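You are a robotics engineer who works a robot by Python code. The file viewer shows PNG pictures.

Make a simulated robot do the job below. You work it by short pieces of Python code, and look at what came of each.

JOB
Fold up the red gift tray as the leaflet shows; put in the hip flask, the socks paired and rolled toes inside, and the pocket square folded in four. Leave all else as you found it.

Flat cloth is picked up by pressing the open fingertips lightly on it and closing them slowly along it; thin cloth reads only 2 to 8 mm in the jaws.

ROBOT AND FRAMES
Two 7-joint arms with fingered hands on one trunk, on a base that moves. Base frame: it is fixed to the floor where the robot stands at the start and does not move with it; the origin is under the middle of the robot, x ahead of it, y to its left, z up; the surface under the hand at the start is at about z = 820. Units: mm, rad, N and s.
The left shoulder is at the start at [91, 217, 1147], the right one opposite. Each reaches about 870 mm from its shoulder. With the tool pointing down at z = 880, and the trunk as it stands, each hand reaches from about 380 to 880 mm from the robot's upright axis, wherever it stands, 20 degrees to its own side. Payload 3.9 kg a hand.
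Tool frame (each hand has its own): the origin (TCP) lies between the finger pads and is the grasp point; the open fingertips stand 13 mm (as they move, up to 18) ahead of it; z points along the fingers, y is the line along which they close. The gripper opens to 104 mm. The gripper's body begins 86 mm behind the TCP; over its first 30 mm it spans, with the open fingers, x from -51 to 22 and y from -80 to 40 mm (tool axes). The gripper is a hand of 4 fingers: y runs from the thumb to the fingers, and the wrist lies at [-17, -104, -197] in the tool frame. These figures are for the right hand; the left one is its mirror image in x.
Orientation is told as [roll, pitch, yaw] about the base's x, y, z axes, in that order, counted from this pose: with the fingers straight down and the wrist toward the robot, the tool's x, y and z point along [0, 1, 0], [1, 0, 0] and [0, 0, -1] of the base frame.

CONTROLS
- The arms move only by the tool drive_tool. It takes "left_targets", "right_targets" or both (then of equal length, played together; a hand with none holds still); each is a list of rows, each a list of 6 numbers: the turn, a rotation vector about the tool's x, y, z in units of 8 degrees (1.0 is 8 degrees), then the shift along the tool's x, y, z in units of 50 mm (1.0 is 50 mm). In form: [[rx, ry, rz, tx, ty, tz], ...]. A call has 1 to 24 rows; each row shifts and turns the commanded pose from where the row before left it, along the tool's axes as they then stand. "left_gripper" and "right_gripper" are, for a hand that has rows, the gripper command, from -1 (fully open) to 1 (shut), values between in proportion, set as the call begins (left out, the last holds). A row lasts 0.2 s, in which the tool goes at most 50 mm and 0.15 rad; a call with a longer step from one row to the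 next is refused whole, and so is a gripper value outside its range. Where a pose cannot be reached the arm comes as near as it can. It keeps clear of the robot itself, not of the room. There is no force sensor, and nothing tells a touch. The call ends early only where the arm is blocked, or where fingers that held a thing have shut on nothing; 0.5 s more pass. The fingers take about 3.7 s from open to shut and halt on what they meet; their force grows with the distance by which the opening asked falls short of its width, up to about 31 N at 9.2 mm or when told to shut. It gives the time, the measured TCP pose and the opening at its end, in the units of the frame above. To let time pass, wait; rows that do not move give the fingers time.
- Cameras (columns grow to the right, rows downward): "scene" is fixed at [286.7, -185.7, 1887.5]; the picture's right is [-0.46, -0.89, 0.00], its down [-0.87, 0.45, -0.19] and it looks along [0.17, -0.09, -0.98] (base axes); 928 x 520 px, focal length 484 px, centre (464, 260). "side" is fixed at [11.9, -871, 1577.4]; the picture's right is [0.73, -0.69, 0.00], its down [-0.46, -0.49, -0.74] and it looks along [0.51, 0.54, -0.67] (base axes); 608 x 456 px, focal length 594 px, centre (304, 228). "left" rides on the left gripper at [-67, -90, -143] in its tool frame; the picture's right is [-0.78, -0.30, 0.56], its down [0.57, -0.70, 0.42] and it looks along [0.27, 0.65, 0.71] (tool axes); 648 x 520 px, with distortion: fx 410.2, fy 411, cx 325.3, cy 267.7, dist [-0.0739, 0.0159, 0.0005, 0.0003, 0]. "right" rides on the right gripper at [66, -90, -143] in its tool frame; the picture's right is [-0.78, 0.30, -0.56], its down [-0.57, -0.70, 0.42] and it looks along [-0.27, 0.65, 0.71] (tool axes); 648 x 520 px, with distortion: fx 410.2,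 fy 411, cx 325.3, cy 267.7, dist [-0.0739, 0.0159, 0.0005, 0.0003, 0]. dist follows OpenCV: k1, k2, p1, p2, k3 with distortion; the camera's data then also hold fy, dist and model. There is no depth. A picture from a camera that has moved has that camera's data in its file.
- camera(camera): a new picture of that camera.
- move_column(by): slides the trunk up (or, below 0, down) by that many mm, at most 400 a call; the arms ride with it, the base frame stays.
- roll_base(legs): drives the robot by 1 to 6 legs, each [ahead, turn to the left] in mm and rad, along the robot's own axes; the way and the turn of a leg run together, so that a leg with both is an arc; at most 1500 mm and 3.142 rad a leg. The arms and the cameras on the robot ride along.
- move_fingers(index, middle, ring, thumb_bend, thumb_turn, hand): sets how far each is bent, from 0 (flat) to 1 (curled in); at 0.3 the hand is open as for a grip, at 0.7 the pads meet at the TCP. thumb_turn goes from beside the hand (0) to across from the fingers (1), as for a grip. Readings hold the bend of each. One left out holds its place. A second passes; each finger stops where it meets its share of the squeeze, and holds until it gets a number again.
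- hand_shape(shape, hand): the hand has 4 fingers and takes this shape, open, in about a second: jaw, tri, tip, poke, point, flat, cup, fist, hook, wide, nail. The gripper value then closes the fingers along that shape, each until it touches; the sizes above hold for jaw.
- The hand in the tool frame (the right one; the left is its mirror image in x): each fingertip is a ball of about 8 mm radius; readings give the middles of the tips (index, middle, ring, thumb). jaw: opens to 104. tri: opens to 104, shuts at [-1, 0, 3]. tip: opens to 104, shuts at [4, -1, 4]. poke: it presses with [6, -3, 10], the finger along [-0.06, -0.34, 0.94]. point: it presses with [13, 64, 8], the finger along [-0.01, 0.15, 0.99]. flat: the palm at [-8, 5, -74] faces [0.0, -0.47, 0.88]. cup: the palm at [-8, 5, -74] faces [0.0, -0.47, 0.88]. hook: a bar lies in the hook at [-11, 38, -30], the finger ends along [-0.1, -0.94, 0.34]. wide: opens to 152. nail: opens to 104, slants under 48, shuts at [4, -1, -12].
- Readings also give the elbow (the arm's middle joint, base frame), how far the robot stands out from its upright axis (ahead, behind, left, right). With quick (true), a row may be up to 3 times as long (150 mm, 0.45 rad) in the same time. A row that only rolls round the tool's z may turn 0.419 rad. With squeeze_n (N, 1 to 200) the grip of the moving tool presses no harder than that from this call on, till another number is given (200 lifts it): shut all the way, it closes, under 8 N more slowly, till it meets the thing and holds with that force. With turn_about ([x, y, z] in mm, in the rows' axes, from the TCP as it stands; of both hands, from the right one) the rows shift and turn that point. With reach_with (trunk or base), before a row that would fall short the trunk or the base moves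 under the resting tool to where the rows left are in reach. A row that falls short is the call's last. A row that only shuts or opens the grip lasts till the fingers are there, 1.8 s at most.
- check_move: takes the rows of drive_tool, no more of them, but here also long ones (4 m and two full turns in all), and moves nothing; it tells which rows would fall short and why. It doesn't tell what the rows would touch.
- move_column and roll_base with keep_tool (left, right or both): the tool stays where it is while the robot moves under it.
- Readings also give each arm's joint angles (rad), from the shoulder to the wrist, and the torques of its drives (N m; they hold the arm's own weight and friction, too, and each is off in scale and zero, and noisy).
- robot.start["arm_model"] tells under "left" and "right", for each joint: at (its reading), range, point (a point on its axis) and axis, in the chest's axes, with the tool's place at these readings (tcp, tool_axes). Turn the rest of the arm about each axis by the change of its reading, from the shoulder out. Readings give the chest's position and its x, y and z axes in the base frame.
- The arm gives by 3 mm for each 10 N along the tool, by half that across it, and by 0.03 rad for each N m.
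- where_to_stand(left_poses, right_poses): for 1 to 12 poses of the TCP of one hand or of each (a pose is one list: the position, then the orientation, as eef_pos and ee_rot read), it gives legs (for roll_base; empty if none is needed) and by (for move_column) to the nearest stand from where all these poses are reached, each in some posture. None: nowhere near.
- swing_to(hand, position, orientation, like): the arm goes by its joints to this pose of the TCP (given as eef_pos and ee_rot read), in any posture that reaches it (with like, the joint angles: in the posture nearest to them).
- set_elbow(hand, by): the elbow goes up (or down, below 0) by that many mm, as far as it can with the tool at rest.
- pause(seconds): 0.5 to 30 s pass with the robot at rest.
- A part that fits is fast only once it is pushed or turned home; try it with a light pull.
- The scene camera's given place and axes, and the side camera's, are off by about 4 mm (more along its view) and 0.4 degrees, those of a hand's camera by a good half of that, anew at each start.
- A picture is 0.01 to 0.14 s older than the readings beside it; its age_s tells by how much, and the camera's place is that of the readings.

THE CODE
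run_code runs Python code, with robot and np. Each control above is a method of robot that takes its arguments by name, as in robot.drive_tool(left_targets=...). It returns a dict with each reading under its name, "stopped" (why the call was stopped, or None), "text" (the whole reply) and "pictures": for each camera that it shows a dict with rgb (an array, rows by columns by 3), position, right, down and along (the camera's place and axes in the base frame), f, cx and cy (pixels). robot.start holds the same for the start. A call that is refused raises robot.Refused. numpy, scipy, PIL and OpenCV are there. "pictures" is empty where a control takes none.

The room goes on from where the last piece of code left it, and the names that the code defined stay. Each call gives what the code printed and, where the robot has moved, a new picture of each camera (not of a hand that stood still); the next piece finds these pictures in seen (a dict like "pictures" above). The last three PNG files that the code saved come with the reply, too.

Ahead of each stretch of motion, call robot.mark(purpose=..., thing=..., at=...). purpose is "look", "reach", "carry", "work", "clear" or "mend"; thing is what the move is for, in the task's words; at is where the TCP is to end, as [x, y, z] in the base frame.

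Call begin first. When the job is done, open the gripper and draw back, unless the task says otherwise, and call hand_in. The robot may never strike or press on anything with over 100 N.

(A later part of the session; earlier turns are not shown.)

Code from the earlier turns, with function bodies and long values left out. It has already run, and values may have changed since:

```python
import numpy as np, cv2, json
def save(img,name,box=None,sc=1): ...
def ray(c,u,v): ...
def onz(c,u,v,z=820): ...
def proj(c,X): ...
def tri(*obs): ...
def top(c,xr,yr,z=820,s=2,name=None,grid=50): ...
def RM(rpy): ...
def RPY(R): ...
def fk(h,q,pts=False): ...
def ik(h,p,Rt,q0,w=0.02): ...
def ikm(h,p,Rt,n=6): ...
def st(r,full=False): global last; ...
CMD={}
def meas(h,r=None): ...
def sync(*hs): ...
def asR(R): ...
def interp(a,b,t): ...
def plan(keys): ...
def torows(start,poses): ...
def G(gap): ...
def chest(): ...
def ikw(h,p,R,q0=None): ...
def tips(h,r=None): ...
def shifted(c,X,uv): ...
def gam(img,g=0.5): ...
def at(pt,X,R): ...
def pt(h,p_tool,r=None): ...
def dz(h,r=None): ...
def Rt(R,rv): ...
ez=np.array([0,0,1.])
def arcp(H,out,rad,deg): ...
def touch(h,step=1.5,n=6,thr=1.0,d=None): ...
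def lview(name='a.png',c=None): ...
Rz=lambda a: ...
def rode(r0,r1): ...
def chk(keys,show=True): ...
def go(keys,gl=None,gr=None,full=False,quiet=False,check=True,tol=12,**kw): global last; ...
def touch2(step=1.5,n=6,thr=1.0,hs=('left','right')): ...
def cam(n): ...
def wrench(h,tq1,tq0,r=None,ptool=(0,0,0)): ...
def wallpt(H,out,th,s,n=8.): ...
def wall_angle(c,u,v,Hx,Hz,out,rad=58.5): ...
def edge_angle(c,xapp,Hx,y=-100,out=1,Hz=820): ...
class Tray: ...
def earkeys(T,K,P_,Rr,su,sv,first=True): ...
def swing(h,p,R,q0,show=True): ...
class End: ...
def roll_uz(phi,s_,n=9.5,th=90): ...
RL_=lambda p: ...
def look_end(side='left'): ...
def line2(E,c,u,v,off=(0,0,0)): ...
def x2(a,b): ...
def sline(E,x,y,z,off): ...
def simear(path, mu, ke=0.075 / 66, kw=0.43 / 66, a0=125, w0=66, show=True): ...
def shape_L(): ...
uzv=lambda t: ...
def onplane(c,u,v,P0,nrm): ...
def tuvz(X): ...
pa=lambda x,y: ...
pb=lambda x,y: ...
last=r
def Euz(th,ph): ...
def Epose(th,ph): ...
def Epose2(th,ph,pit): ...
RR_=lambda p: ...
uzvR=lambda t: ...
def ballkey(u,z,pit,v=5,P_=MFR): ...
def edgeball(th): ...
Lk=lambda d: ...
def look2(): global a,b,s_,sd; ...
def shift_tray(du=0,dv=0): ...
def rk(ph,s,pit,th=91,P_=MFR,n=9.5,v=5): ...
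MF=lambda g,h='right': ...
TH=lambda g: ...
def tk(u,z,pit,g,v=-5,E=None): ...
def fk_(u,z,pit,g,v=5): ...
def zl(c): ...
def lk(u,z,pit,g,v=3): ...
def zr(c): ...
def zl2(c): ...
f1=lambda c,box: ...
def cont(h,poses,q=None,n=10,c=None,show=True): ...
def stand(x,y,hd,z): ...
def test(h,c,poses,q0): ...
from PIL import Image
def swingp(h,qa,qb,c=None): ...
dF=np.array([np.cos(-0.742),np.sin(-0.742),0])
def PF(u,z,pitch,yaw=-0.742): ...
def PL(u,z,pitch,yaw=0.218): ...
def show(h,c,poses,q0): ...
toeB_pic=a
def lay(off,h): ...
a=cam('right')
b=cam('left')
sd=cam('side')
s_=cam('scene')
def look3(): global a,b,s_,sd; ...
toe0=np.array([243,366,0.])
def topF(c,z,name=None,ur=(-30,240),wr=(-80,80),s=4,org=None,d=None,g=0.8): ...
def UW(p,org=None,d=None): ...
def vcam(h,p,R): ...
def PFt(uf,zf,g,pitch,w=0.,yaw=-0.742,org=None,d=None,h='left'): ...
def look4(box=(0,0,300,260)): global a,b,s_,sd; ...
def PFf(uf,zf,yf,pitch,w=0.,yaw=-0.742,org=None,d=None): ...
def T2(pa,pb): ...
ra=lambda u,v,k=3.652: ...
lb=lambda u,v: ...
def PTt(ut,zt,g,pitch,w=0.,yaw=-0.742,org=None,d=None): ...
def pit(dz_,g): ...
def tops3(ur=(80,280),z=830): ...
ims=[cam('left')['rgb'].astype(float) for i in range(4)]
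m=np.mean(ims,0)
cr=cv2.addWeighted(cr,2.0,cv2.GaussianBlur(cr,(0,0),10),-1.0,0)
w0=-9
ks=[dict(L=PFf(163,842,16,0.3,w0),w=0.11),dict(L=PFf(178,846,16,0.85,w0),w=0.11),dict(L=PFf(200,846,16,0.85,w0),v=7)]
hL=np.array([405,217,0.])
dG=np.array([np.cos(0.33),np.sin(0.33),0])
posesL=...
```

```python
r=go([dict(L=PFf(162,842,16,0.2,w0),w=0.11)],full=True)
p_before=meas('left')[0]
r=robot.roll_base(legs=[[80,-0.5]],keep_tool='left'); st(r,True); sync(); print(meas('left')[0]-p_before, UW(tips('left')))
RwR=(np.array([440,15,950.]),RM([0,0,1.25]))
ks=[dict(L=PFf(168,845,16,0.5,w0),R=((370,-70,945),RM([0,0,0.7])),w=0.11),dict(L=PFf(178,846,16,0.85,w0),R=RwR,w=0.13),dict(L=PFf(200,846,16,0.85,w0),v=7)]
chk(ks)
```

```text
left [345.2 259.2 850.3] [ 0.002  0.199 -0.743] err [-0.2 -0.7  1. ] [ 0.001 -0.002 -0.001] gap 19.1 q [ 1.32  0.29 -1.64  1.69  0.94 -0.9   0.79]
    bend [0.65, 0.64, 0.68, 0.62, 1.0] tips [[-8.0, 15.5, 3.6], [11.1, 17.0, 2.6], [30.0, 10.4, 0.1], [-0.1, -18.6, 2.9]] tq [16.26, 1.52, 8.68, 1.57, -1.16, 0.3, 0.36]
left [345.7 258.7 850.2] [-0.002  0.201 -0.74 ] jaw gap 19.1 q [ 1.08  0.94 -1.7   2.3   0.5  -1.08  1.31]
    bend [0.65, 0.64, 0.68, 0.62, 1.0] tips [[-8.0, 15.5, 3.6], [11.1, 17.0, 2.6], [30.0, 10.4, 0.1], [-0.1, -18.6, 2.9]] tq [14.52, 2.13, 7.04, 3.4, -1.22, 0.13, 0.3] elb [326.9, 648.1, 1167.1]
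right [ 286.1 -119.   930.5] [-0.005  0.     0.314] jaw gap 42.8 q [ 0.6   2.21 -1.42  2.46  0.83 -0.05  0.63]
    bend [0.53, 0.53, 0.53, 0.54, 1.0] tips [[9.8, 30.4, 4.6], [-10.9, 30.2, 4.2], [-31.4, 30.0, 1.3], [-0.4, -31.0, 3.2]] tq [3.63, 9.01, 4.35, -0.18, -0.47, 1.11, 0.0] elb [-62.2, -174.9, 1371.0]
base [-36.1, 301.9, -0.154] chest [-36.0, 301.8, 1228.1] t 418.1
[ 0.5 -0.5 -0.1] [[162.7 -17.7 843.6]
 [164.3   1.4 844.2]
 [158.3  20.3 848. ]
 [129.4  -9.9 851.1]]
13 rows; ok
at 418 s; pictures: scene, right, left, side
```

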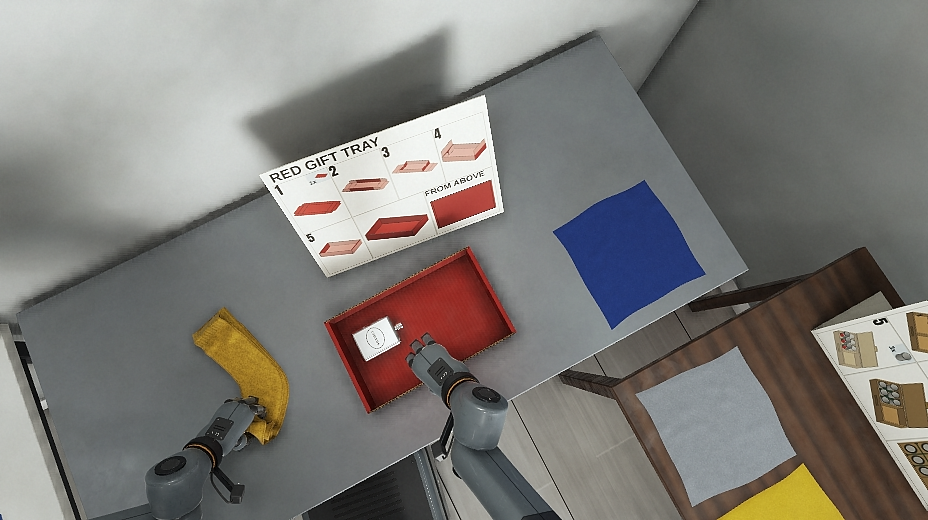

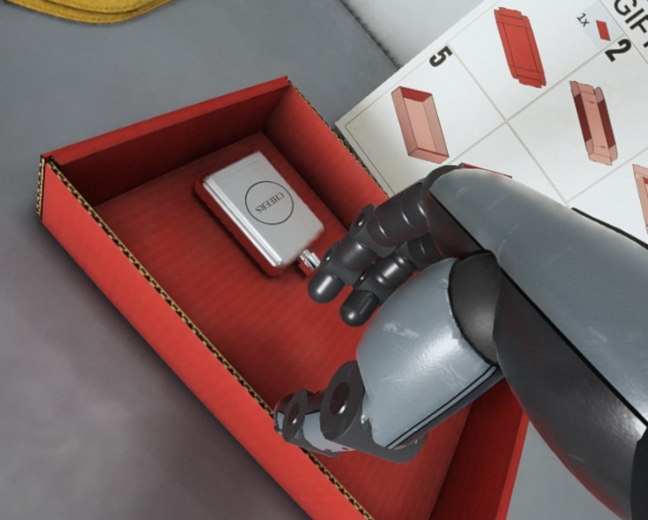

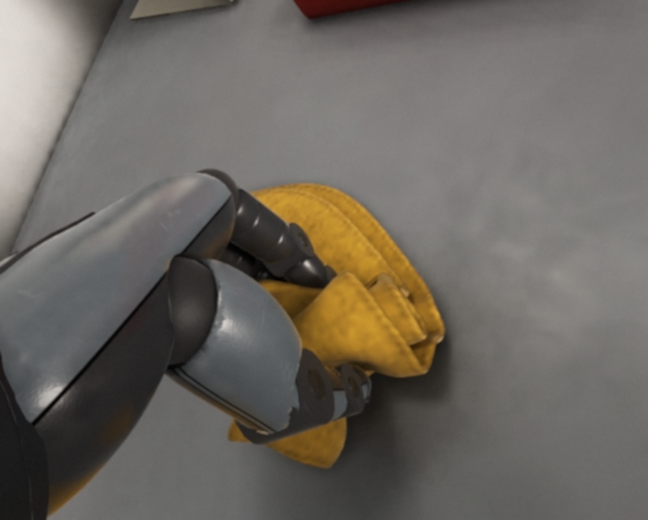

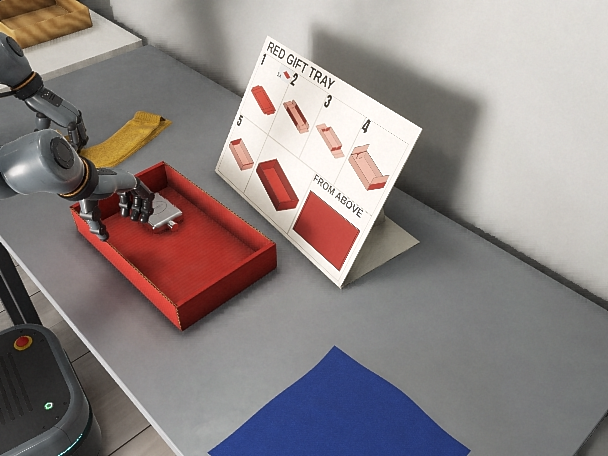

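```python
robot.mark(purpose='work',thing='socks',at=[385,225,858])
ks[-1]=dict(L=PFf(194,845,16,0.95,w0),v=7)
r=go(ks,full=True); print(UW(tips('left')),r['left_elbow'],r['right_elbow'])
def look5(c_xyz,half=95):
    global a,b,sd,s_
    a=cam('right'); b=cam('left'); sd=cam('side'); s_=cam('scene'); P=np.array(c_xyz,float); out=[]
    for c,hf,g in ((a,half,0.7),(b,150,0.75),(s_,55,0.8),(sd,45,0.75)):
        u,v=proj(c,P+([14,3,4] if c is s_ else [0,0,0])); M=np.array([[1,0,-(u-hf)],[0,1,-(v-hf)]],float)*(400/hf)
        out.append(cv2.warpAffine(np.ascontiguousarray(gam(c['rgb'],g)),M,(800,800),flags=cv2.INTER_CUBIC))
    Image.fromarray(np.hstack(out[:2])).save('a.png'); Image.fromarray(np.hstack(out[2:])).save('c.png')
look5(toe0+180*dF+850*ez)
```

```text
left [375.9 232.3 860.6] [ 0.     0.948 -0.742] err [0.3 0.1 0.1] [-0.001 -0.001  0.   ] gap 19.1 q [ 1.32  0.46 -1.54  1.59  1.59 -1.48  0.78]
    bend [0.65, 0.64, 0.68, 0.62, 1.0] tips [[-8.0, 15.5, 3.6], [11.1, 17.0, 2.6], [30.0, 10.4, 0.1], [-0.1, -18.6, 2.9]] tq [18.22, 2.93, 8.24, 0.77, -0.61, -0.21, 0.27]
right [439.7  14.1 949.9] [0.002 0.004 1.25 ] err [-0.3 -0.9 -0.1] [-0.003  0.003 -0.   ] gap 42.8 q [ 0.63  1.24 -0.76  1.59 -1.2   1.12  1.98]
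    bend [0.53, 0.53, 0.53, 0.54, 1.0] tips [[9.8, 30.4, 4.6], [-10.9, 30.2, 4.2], [-31.4, 30.0, 1.3], [-0.4, -31.0, 3.2]] tq [10.04, 8.01, 7.66, 1.06, 1.29, -0.23, 0.13]
[[194.4 -16.7 845.9]
 [196.2   2.4 845.3]
 [194.3  21.3 852.1]
 [175.1  -8.9 874. ]] [369.0, 498.0, 1179.0] [99.1, -199.0, 1164.8]
at 423 s; pictures: scene, right, left, side, a.png, c.png
```

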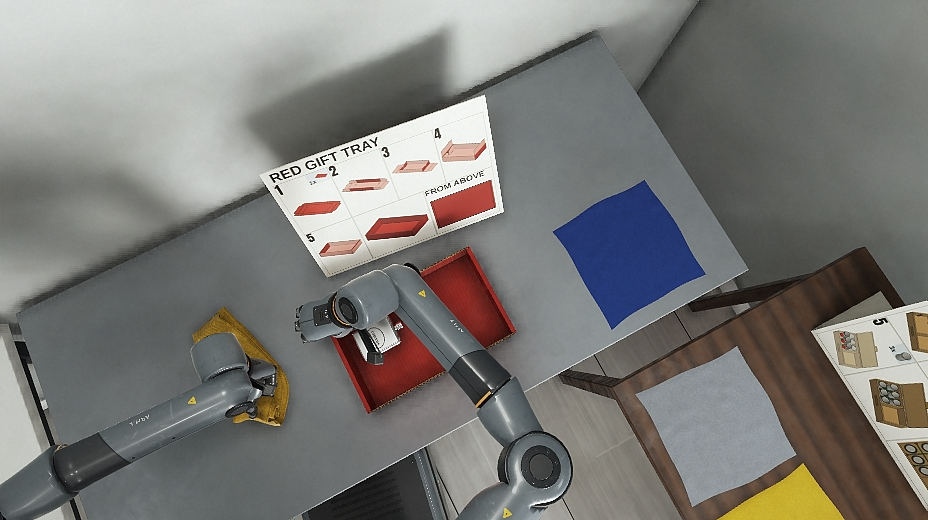

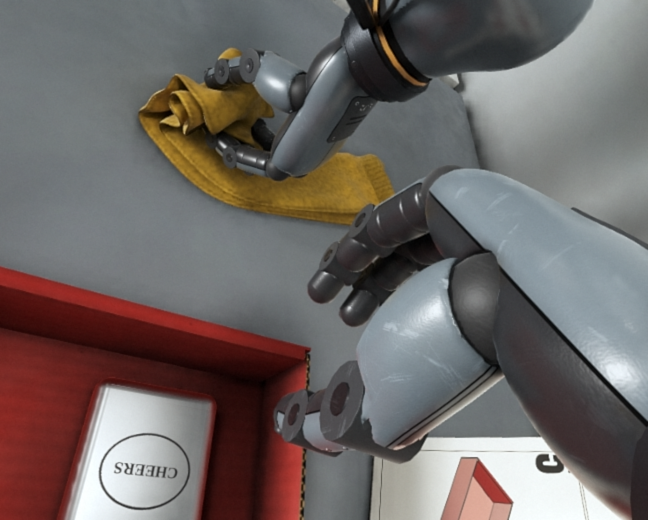

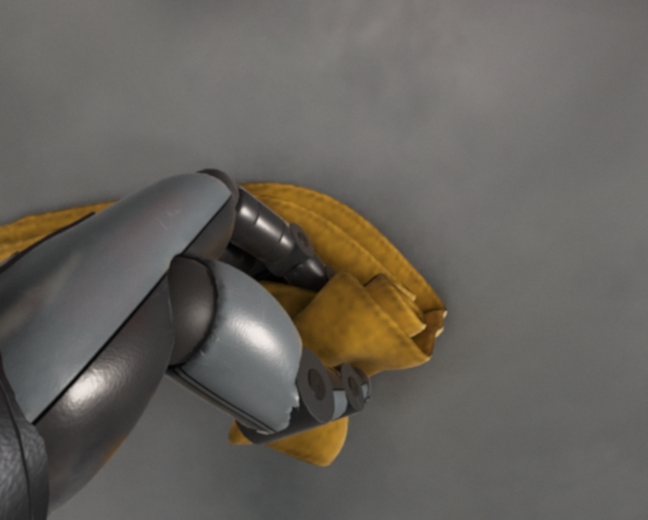

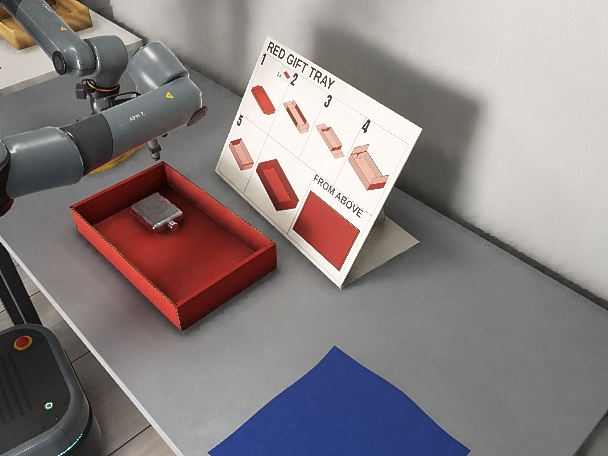

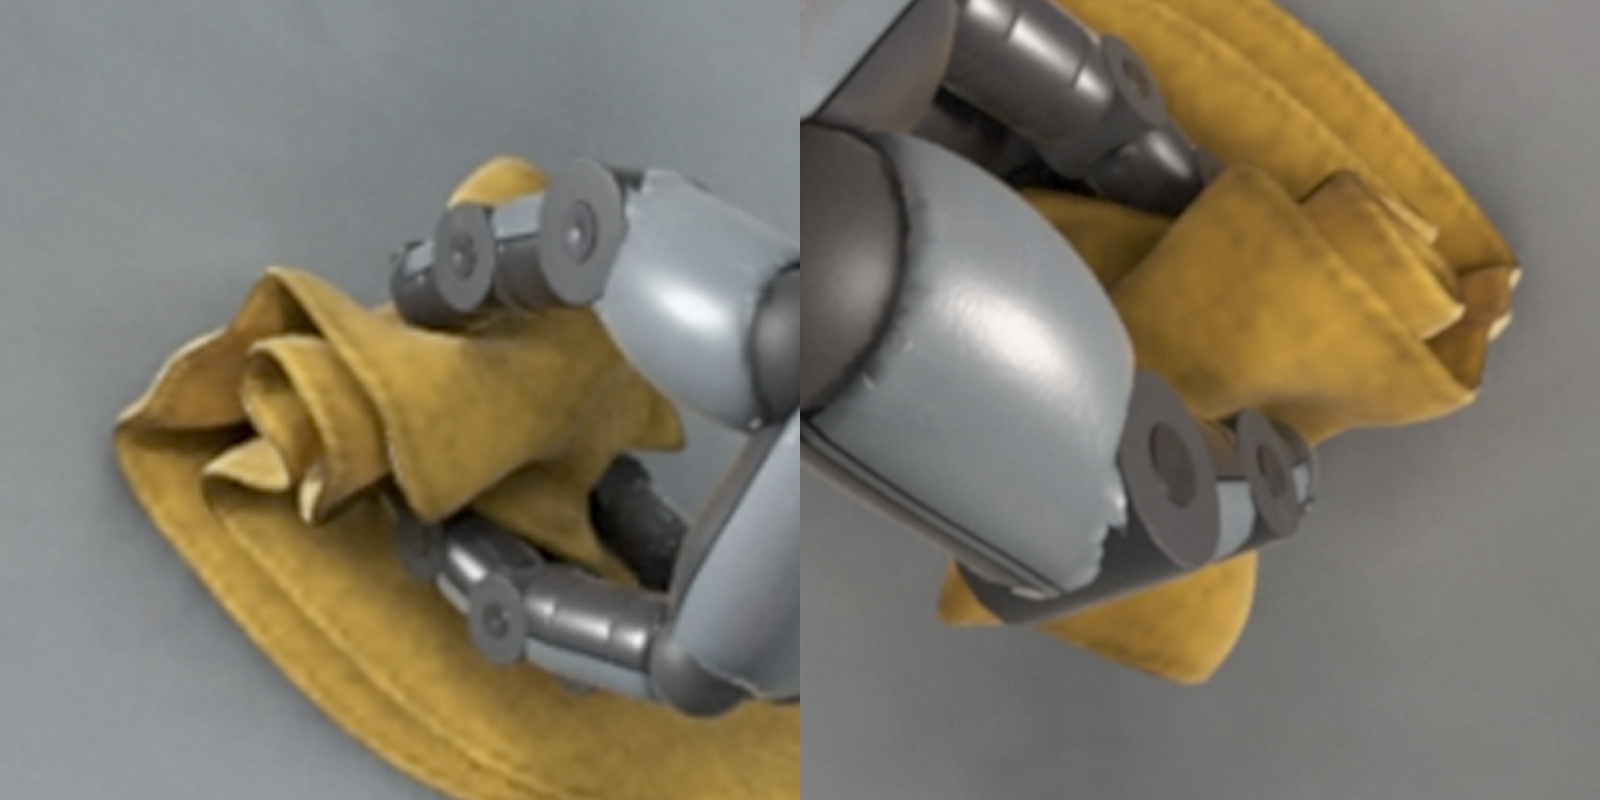

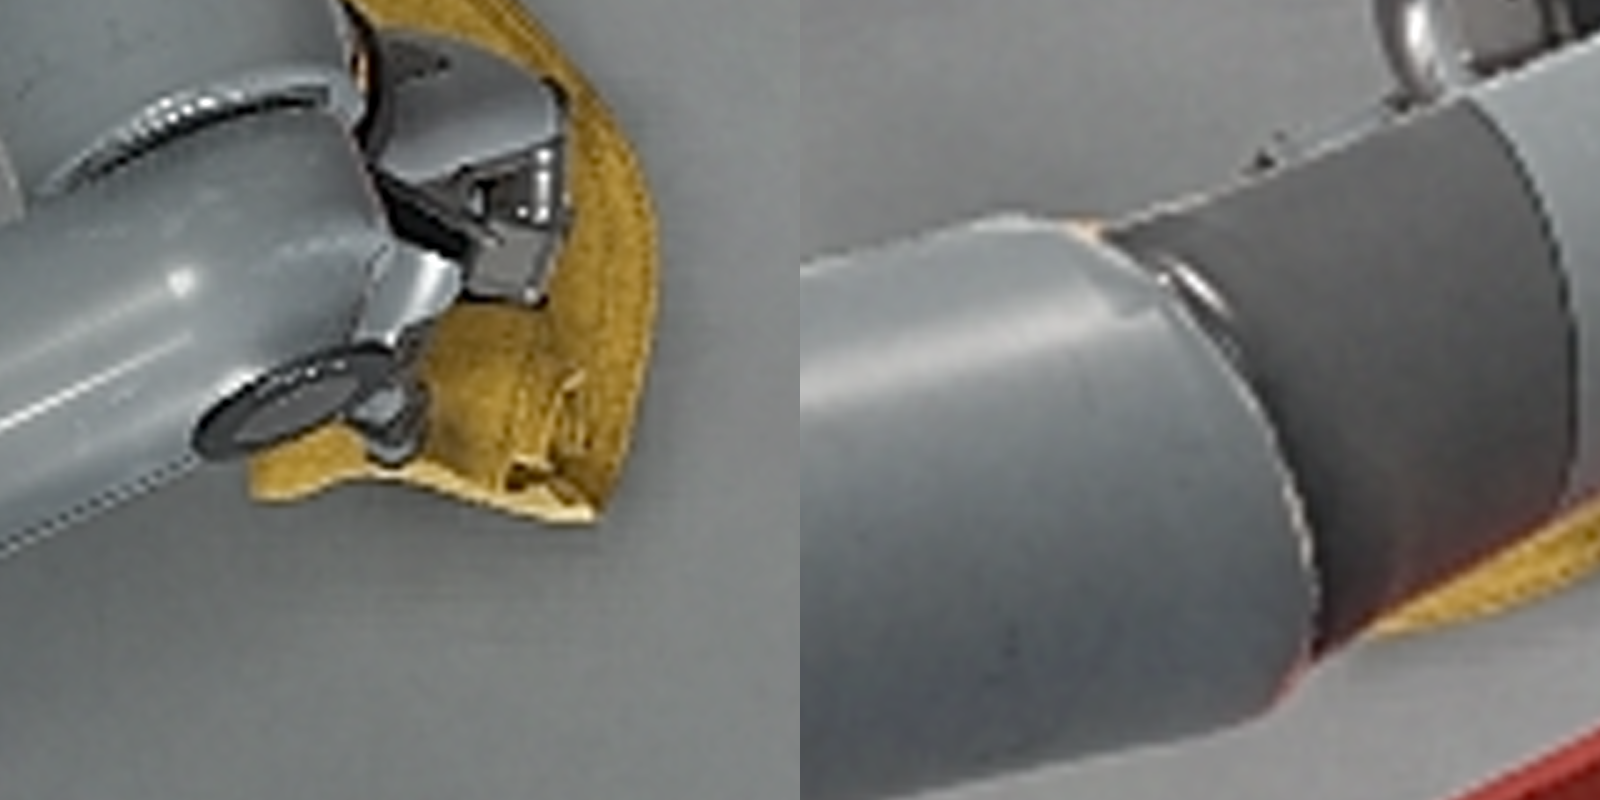

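```python
ks=[dict(L=PFf(197,843,16,0.92,w0),n=1),dict(L=PFf(222,842,22,0.72,w0),n=3),dict(L=PFf(254,842,29,0.42,w0),n=4),dict(L=PFf(258,875,29,0.25,w0),n=3),dict(L=PFf(240,915,29,-0.05,w0,yaw=-0.6),n=3)]
r=go(ks,gl=G(44),full=True); print(UW(tips('left')),r['left_elbow'])
look5(toe0+195*dF+845*ez); tops3((120,320))
```

```text
left [389.2 214.2 918.1] [ 0.002 -0.053 -0.599] err [-0.5  0.5  0.4] [-0.    -0.004  0.001] gap 44.1 q [ 1.13  0.9  -1.62  2.32  0.32 -1.18  1.52]
    bend [0.53, 0.53, 0.53, 0.53, 1.0] tips [[-9.2, 29.0, 4.7], [10.0, 29.7, 4.3], [31.5, 30.3, 0.0], [-0.9, -30.7, 3.0]] tq [14.32, 3.03, 7.77, 3.15, -1.47, 0.07, 0.28]
[[240.6 -18.1 914.9]
 [238.5   1.  915.4]
 [235.7  22.4 919.8]
 [180.3 -18.3 913.5]] [337.0, 634.0, 1173.8]
at 426 s; pictures: scene, left, side, a.png, c.png, b.png
```

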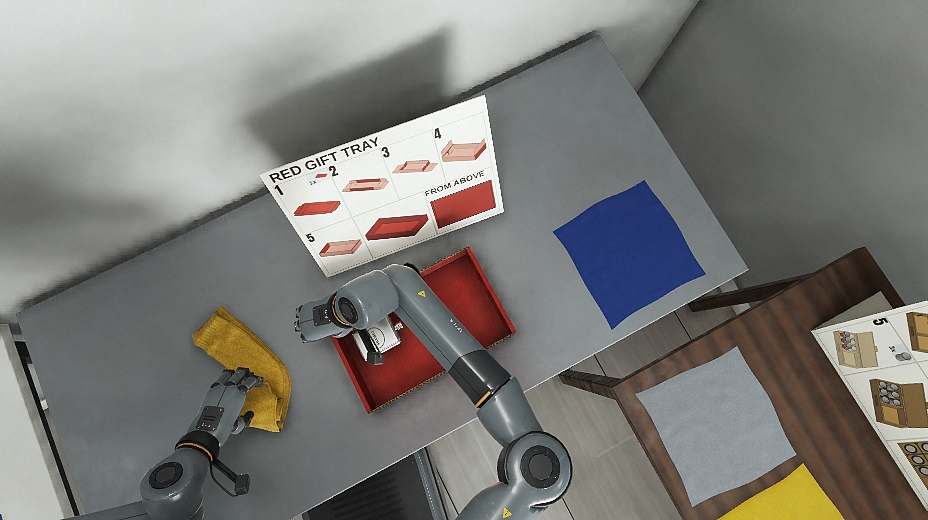

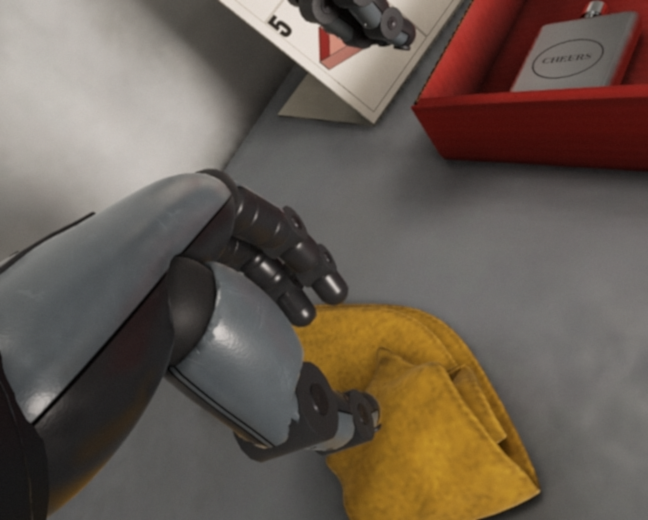

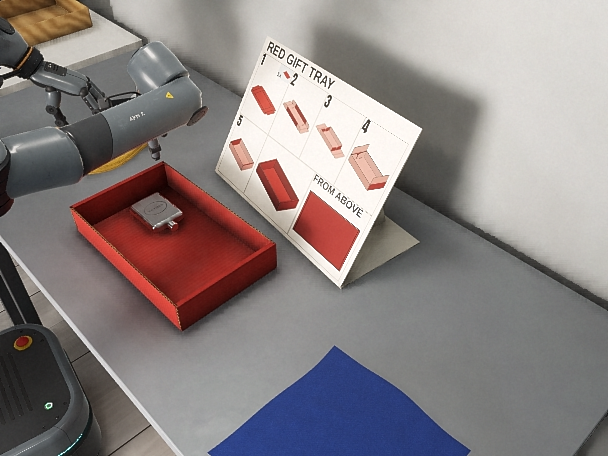

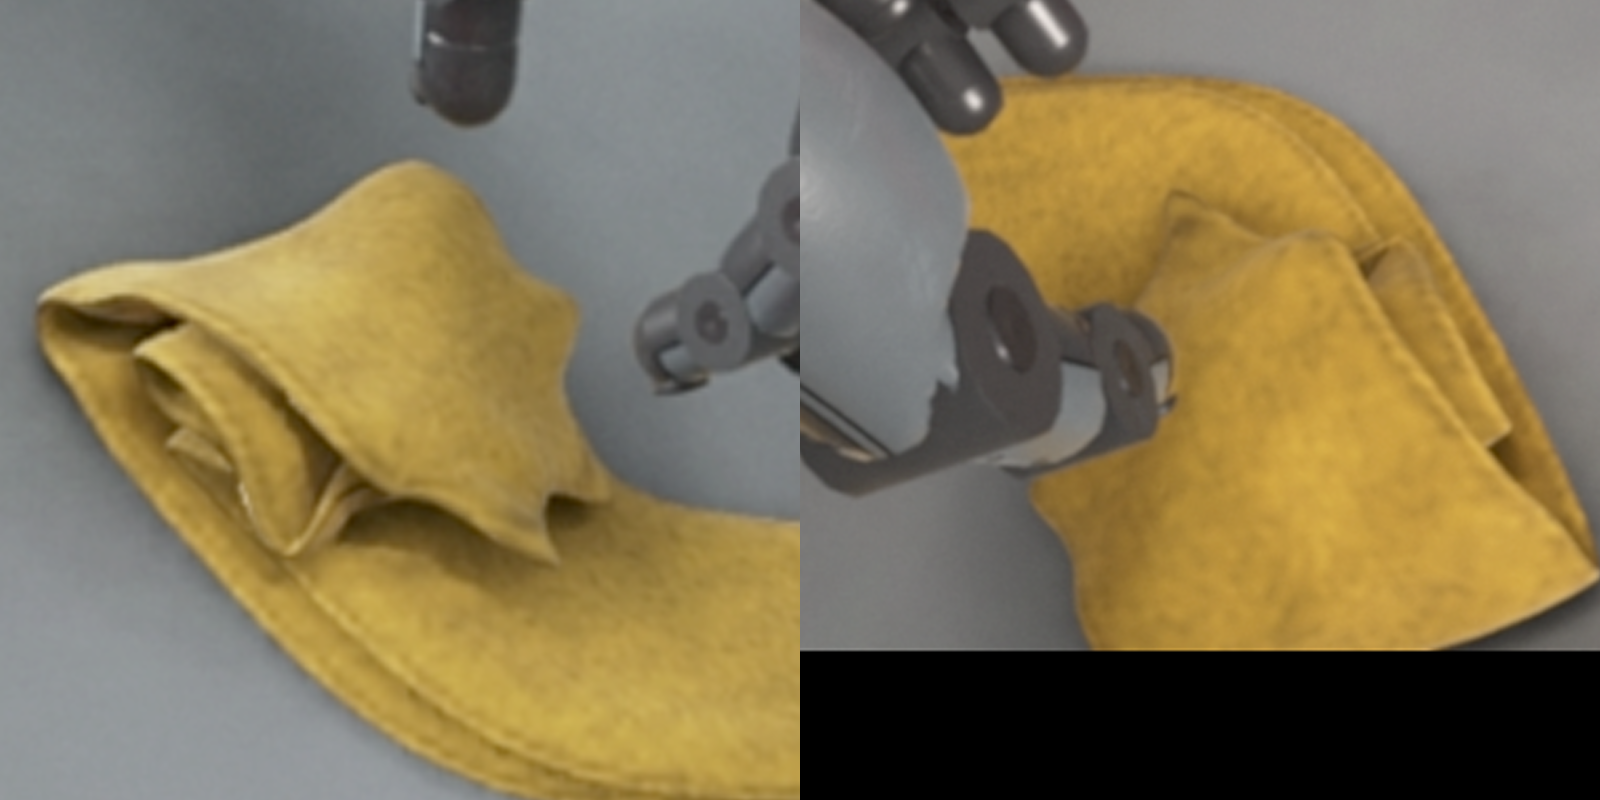

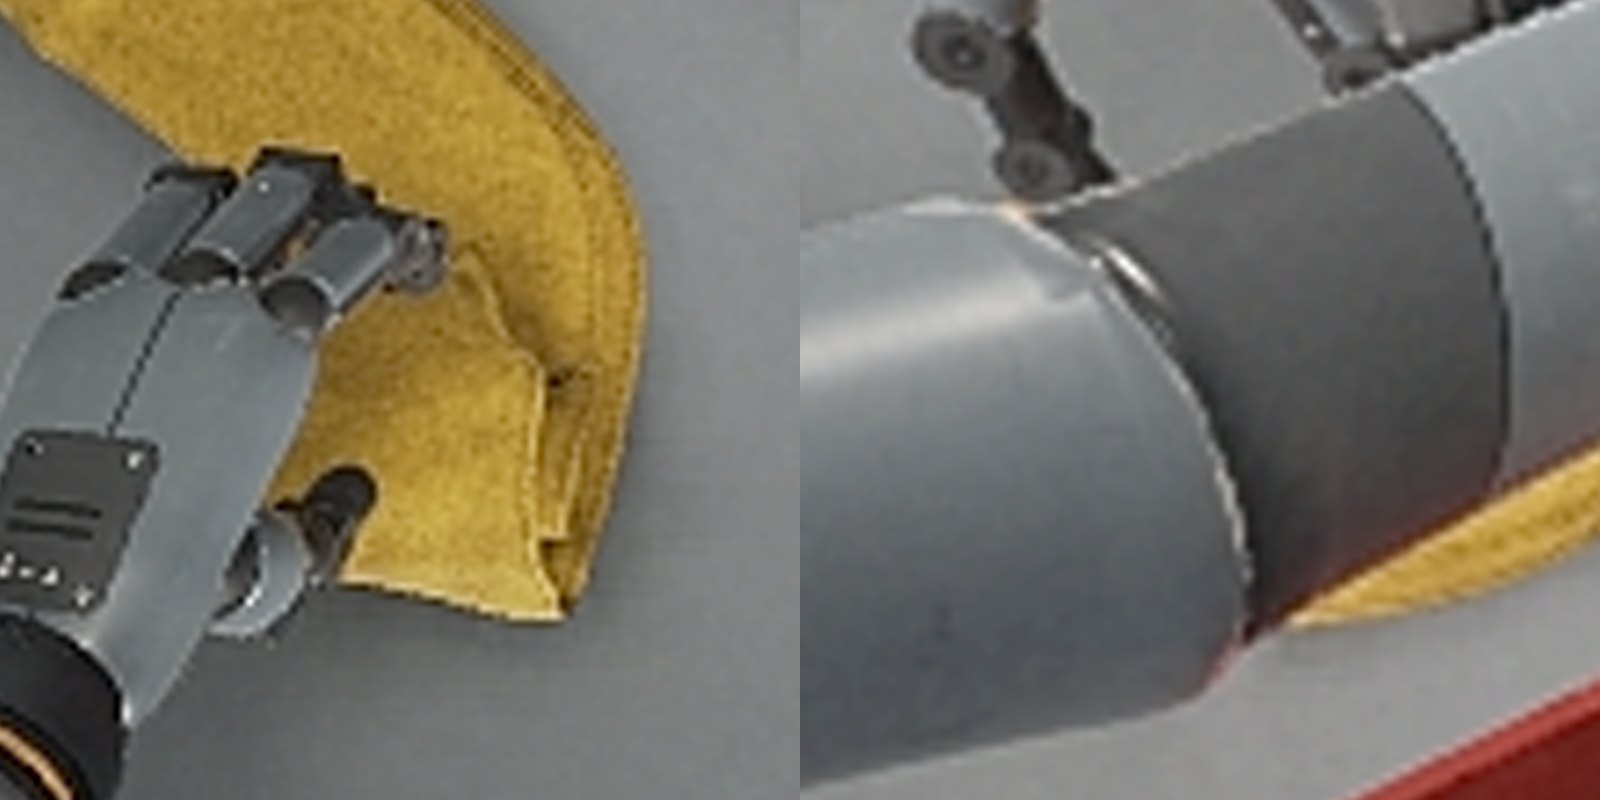

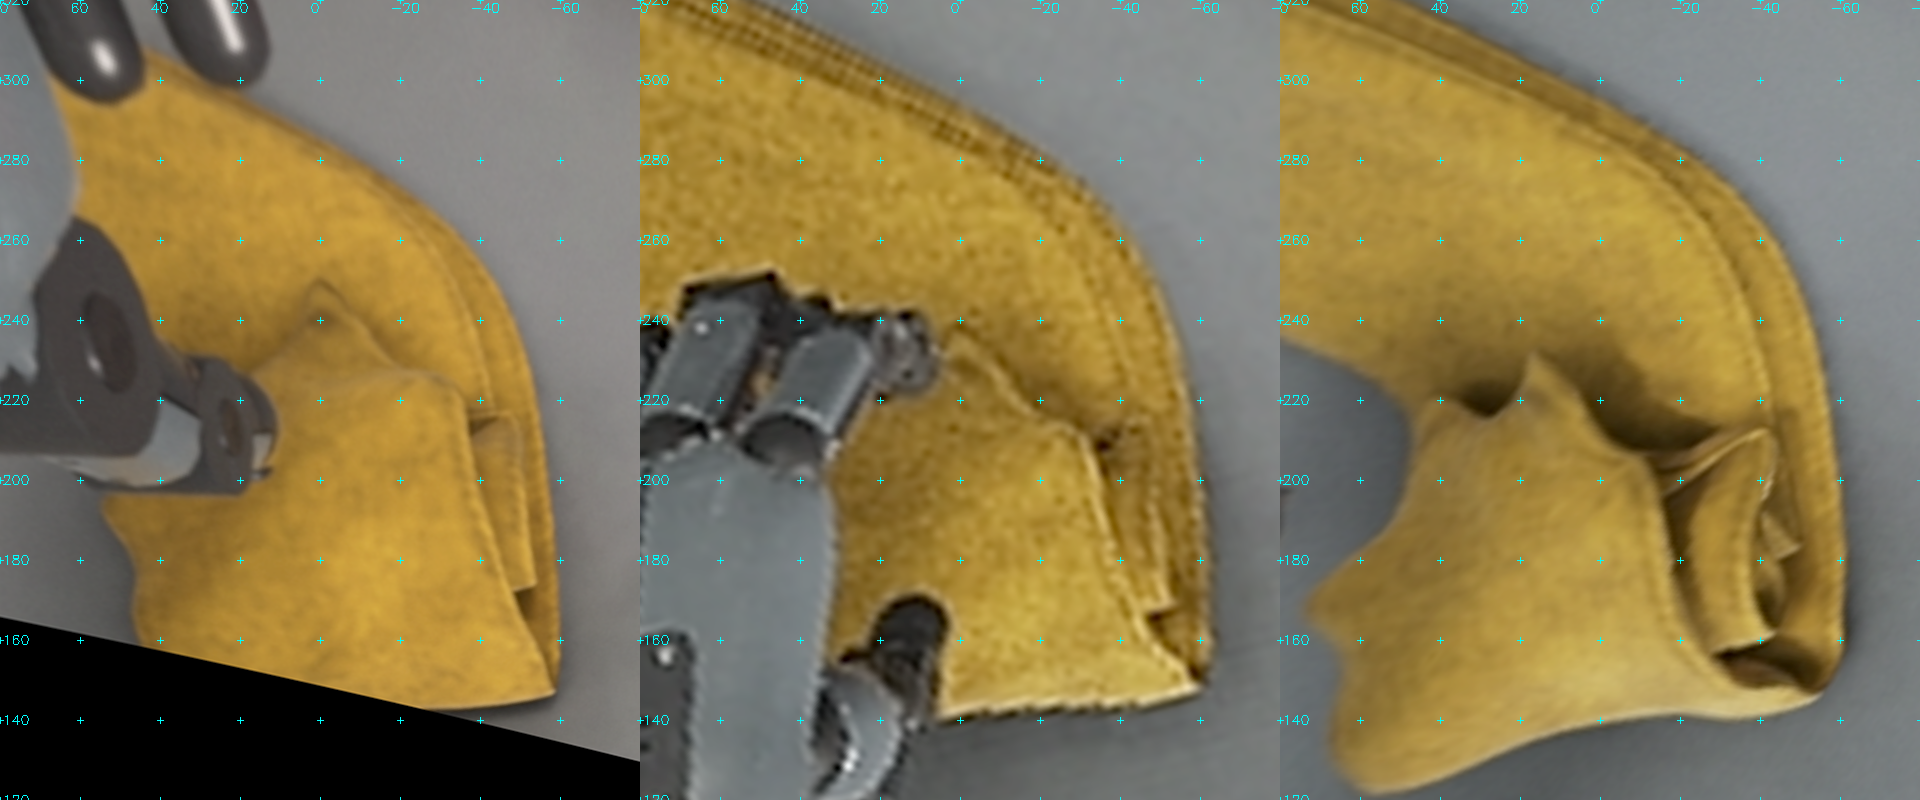

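```python
top(s_,(300,660),(120,380),z=828,s=3,name='b.png',grid=20)
top(a,(290,650),(120,380),z=826,s=3,name='a.png',grid=20)
def T3(pa,pb,off=None):
    A2=dict(a); A2['position']=np.array(a['position'])-(np.zeros(3) if off is None else off)
    X,e=tri((A2,*pa),(b,*pb)); return X,UW(X),e
cP=toe0+195*dF+845*ez
def ca(u,v,half=95): 
    c0=proj(a,cP); return (c0[0]-half+u*half/400,c0[1]-half+v*half/400)
def cb(u,v):
    c0=proj(b,cP); return (c0[0]-150+(u-800)*150/400,c0[1]-150+v*150/400)
print('hornR',T3(ca(555,562),cb(1175,193))); print('foldR',T3(ca(42,300),cb(1598,575))); print('Bfront',T3(ca(290,553),cb(1400,240))); print('Brear',T3(ca(137,350),cb(1508,432))); print('Ashoulder',T3(ca(400,495),cb(1330,240)))
```

```text
hornR (array([418.3, 200.1, 851. ]), array([241.3,  -3.8, 851. ]), [5.3, 5.3])
foldR (array([315.4, 224.9, 834.6]), array([148.7, -55.1, 834.6]), [4.3, 4.3])
Bfront (array([372. , 187. , 837.6]), array([216. , -44.8, 837.6]), [4.7, 4.7])
Brear (array([334.7, 211.1, 846. ]), array([172.3, -52.2, 846. ]), [4.2, 4.2])
Ashoulder (array([382.5, 195.4, 852.6]), array([218.1, -31.5, 852.6]), [8.5, 8.5])
at 426 s; pictures: b.png, a.png
```

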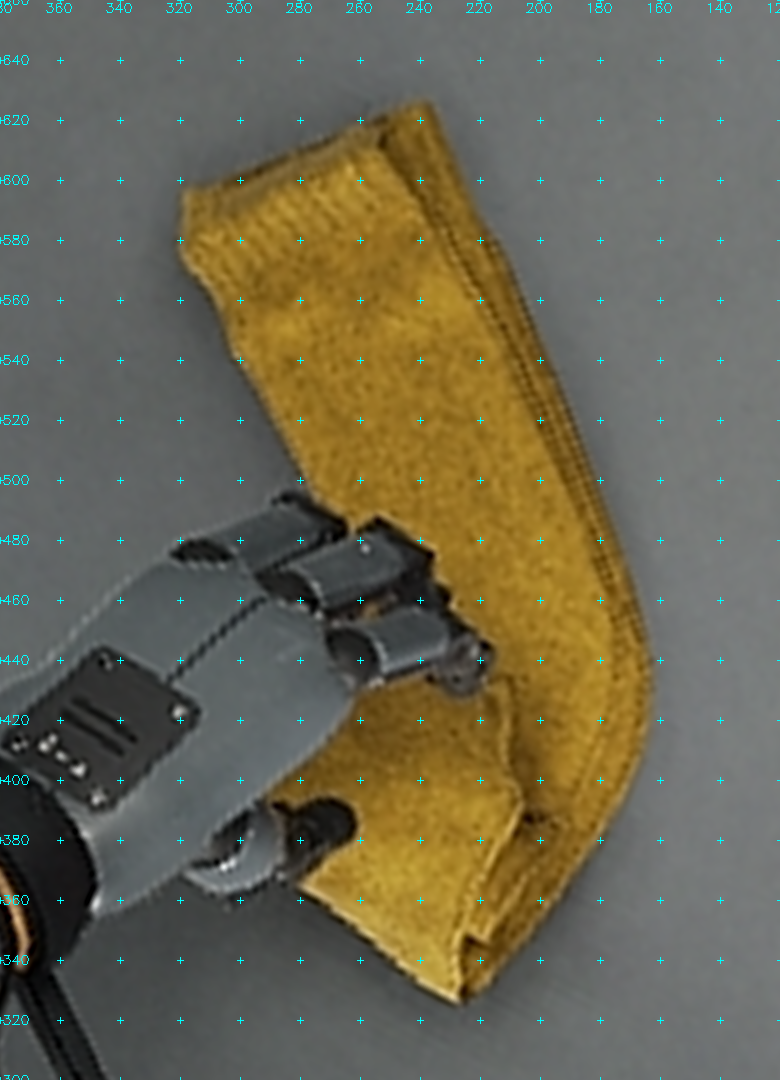

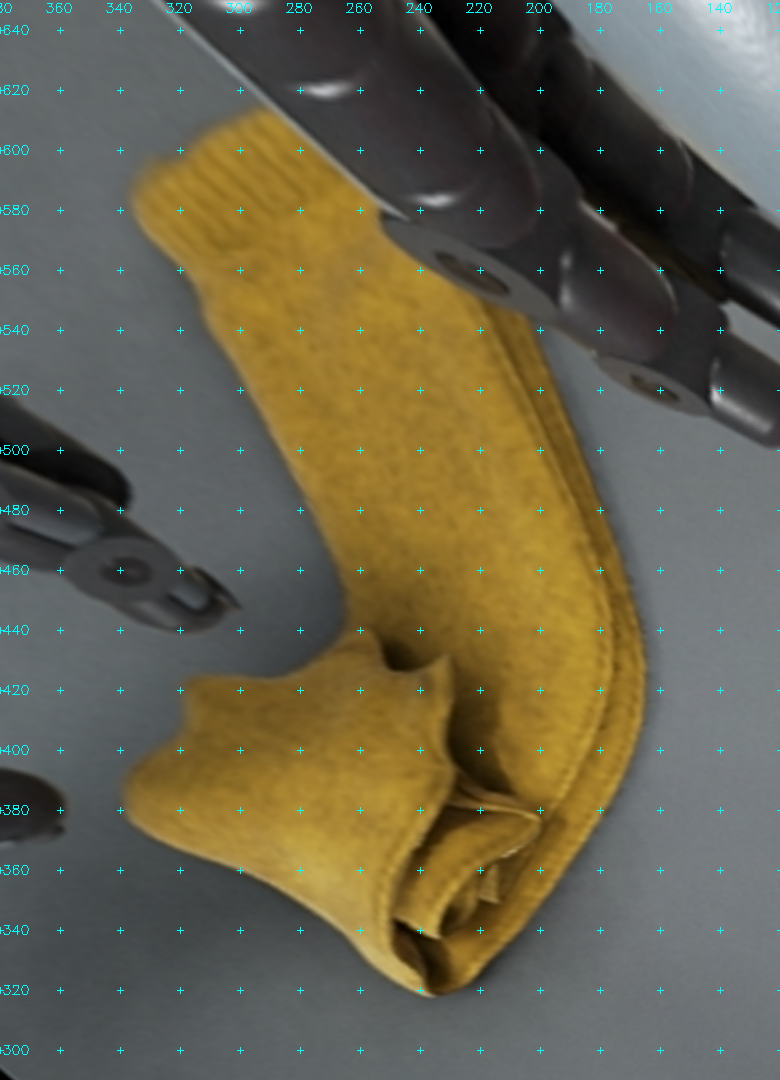

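```python
def frame(o,psi): return dict(yaw=psi,org=np.array([o[0],o[1],0.]),d=np.array([np.cos(psi),np.sin(psi),0]))
def PTF(T,F,w,fr):
    "pose and gap from wanted thumb (u,z) and finger (u,z) tip centres"
    T=np.array(T,float);F=np.array(F,float); D=np.linalg.norm(F-T); g=np.sqrt(D*D-1.44)-16
    p=-np.arctan2(F[1]-T[1],F[0]-T[0])-np.arctan2(1.2,16+g)
    return PTt(T[0],T[1],g,p,w,**fr)
def TF(fr): return UW(tips('left'),fr['org'],fr['d'])
f1=frame((364,237),-0.575)
r=go([dict(L=PTF((-48,895),(52,905),2,f1),n=5),dict(L=PTF((-49,850),(52,876),2,f1),n=3)],gl=G(87),quiet=True)
r=go([dict(L=PTF((-49,830.5),(52,858),2,f1),n=2),dict(L=PTF((-50,830),(53,840),2,f1),n=3)],full=True); print(TF(f1))
cP=f1['org']+10*f1['d']+845*ez; look5(cP)
```

```text
left [367.6 237.3 839.3] [-0.002 -0.11  -0.576] err [ 0.7 -0.2  0.6] [-0.003 -0.    -0.001] gap 87.4 q [ 0.94  0.88 -1.76  2.22 -0.05 -1.12  1.66]
    bend [0.37, 0.37, 0.37, 0.37, 0.98] tips [[-12.0, 50.2, 3.9], [11.5, 50.7, 4.2], [33.5, 50.6, 0.3], [0.3, -51.9, 3.4]] tq [13.18, 2.64, 6.5, 4.55, -1.21, -0.04, 0.26]
[[ 53.2  -9.8 841. ]
 [ 53.7  13.6 840.7]
 [ 53.2  35.7 844.5]
 [-48.3   2.5 830.2]]
at 430 s; pictures: scene, left, side, a.png, c.png
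```

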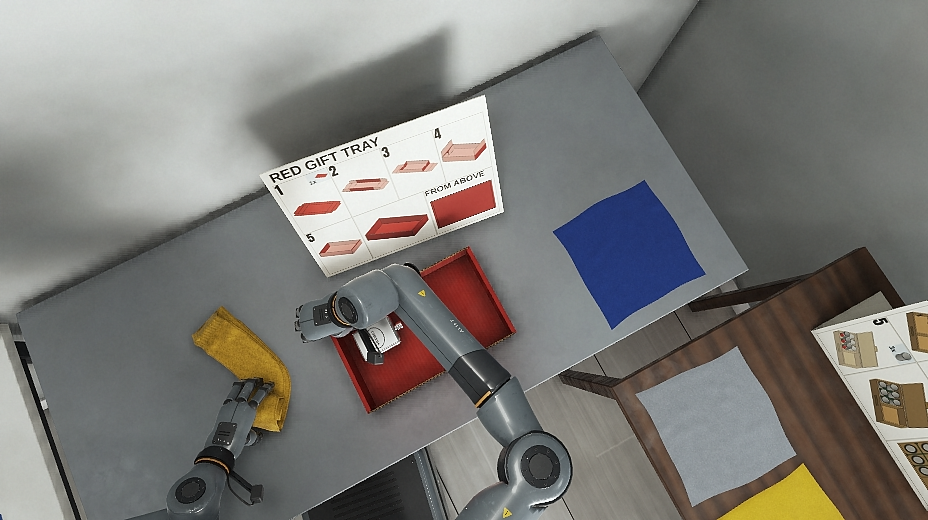

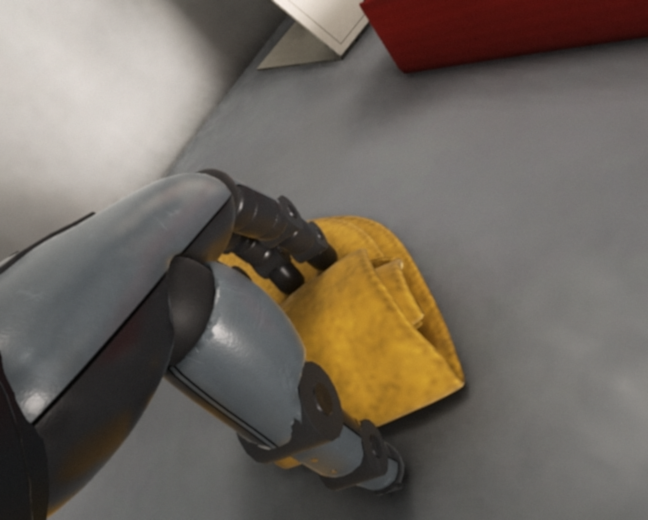

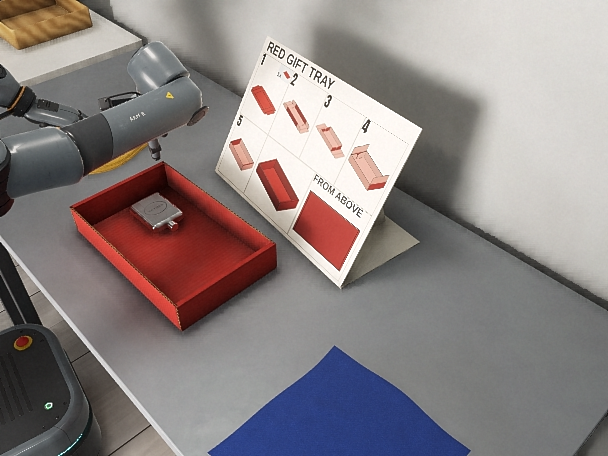

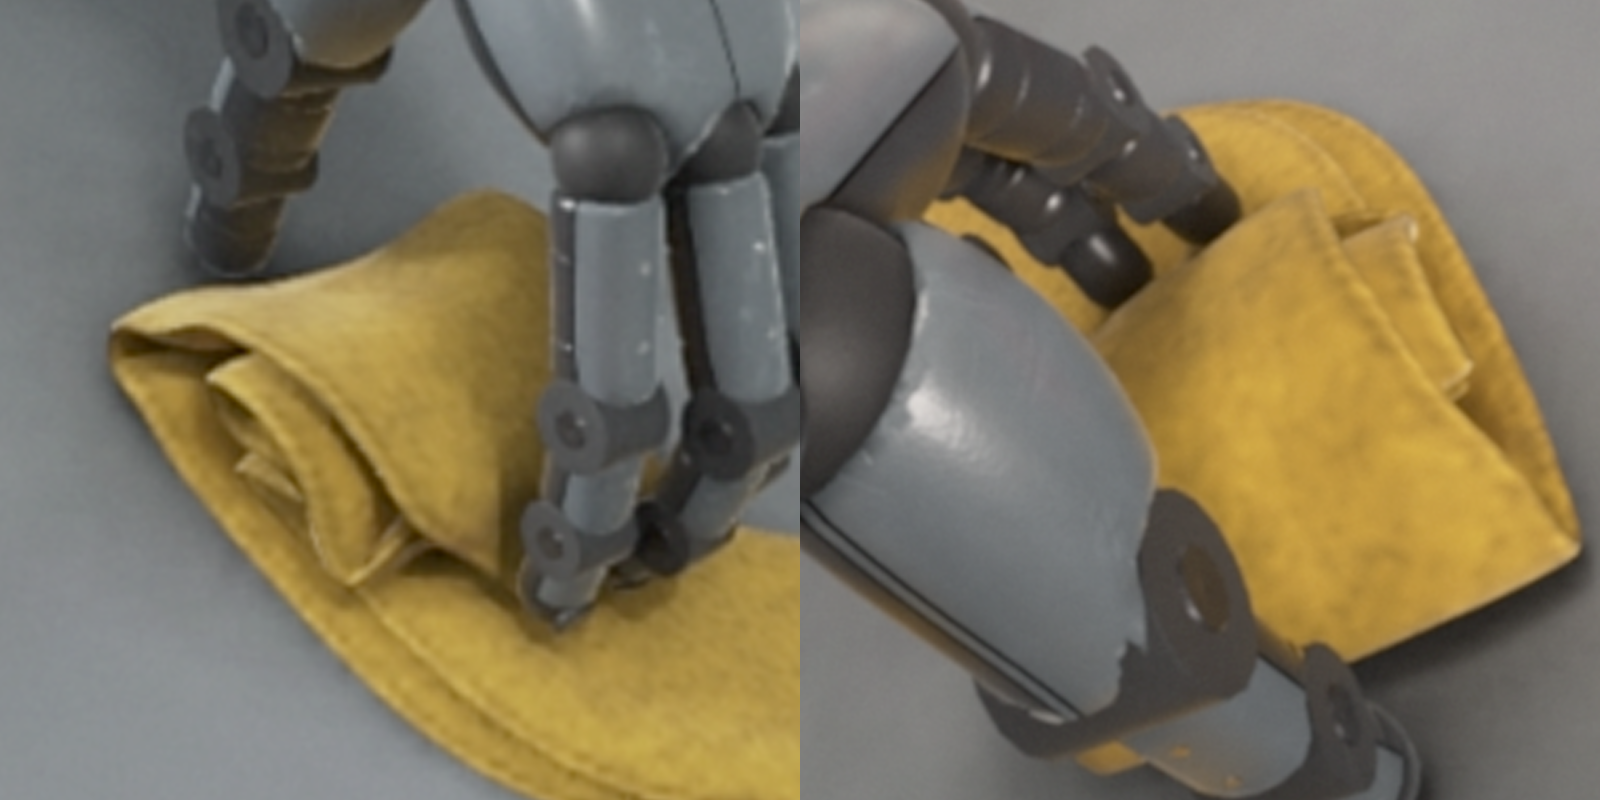

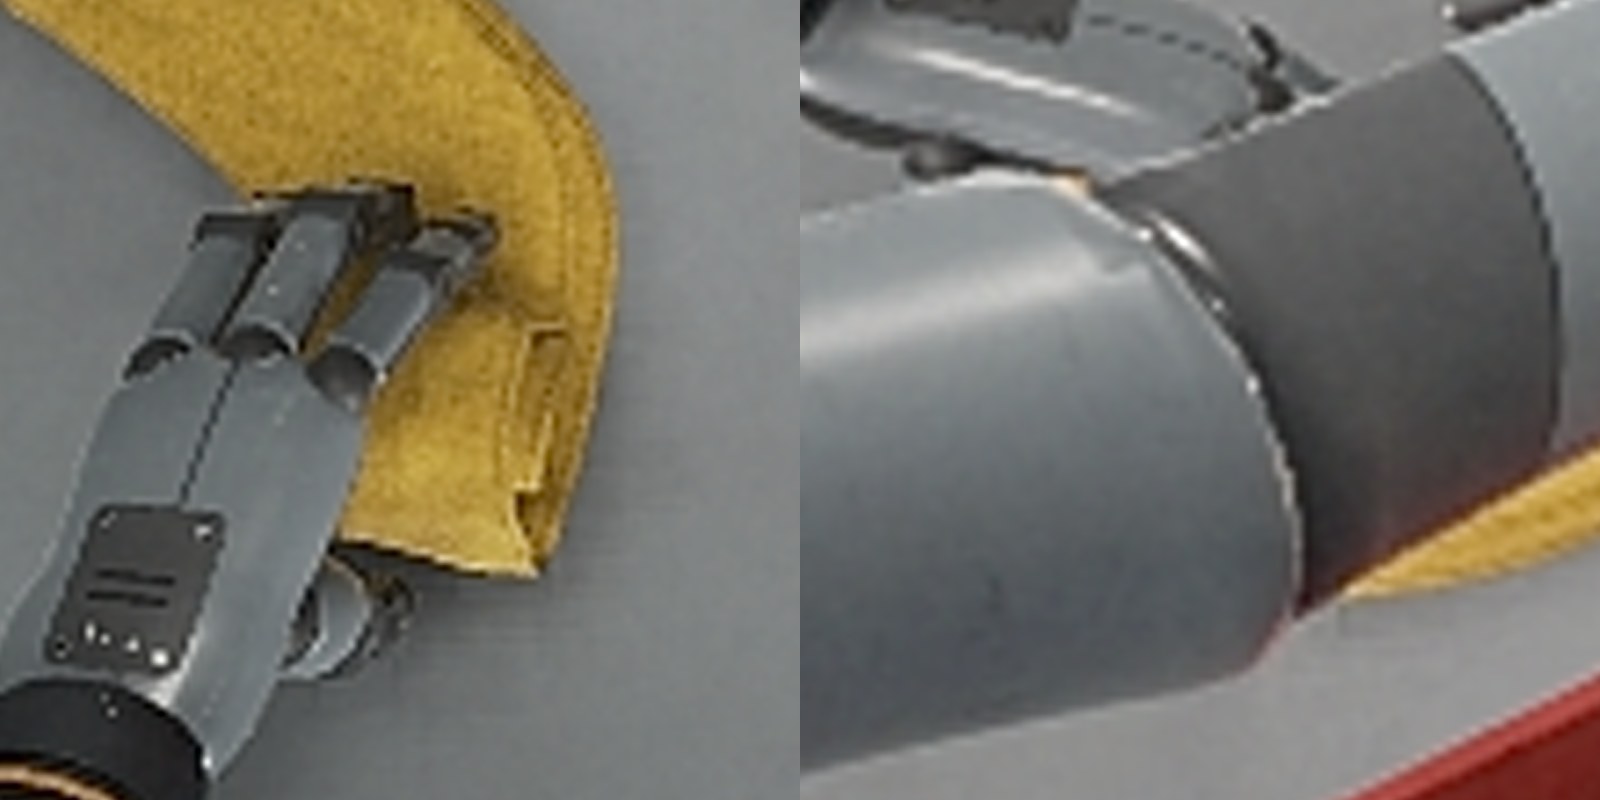

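```python
r=go([dict(L=PTF((-30,834),(36,837.5),2,f1),n=7)],gl=G(50),full=True); print(TF(f1))
look5(cP)
```

```text
left [368.5 236.9 840. ] [-0.005 -0.075 -0.578] err [0.3 0.3 0.6] [-0.006 -0.001 -0.003] gap 25.6 q [ 0.96  0.88 -1.75  2.22  0.02 -1.11  1.63]
    bend [0.63, 0.61, 0.64, 0.6, 1.0] tips [[-8.3, 18.8, 2.9], [11.2, 20.1, 2.6], [31.3, 15.4, -0.2], [-0.4, -18.3, 2.1]] tq [13.45, 1.78, 6.53, 4.12, -1.35, -0.12, 0.36]
[[ 22.7  -6.  838.6]
 [ 24.1  13.5 838.9]
 [ 19.3  33.6 841.2]
 [-14.3   2.  836.5]]
at 432 s; pictures: scene, left, side, a.png, c.png
```

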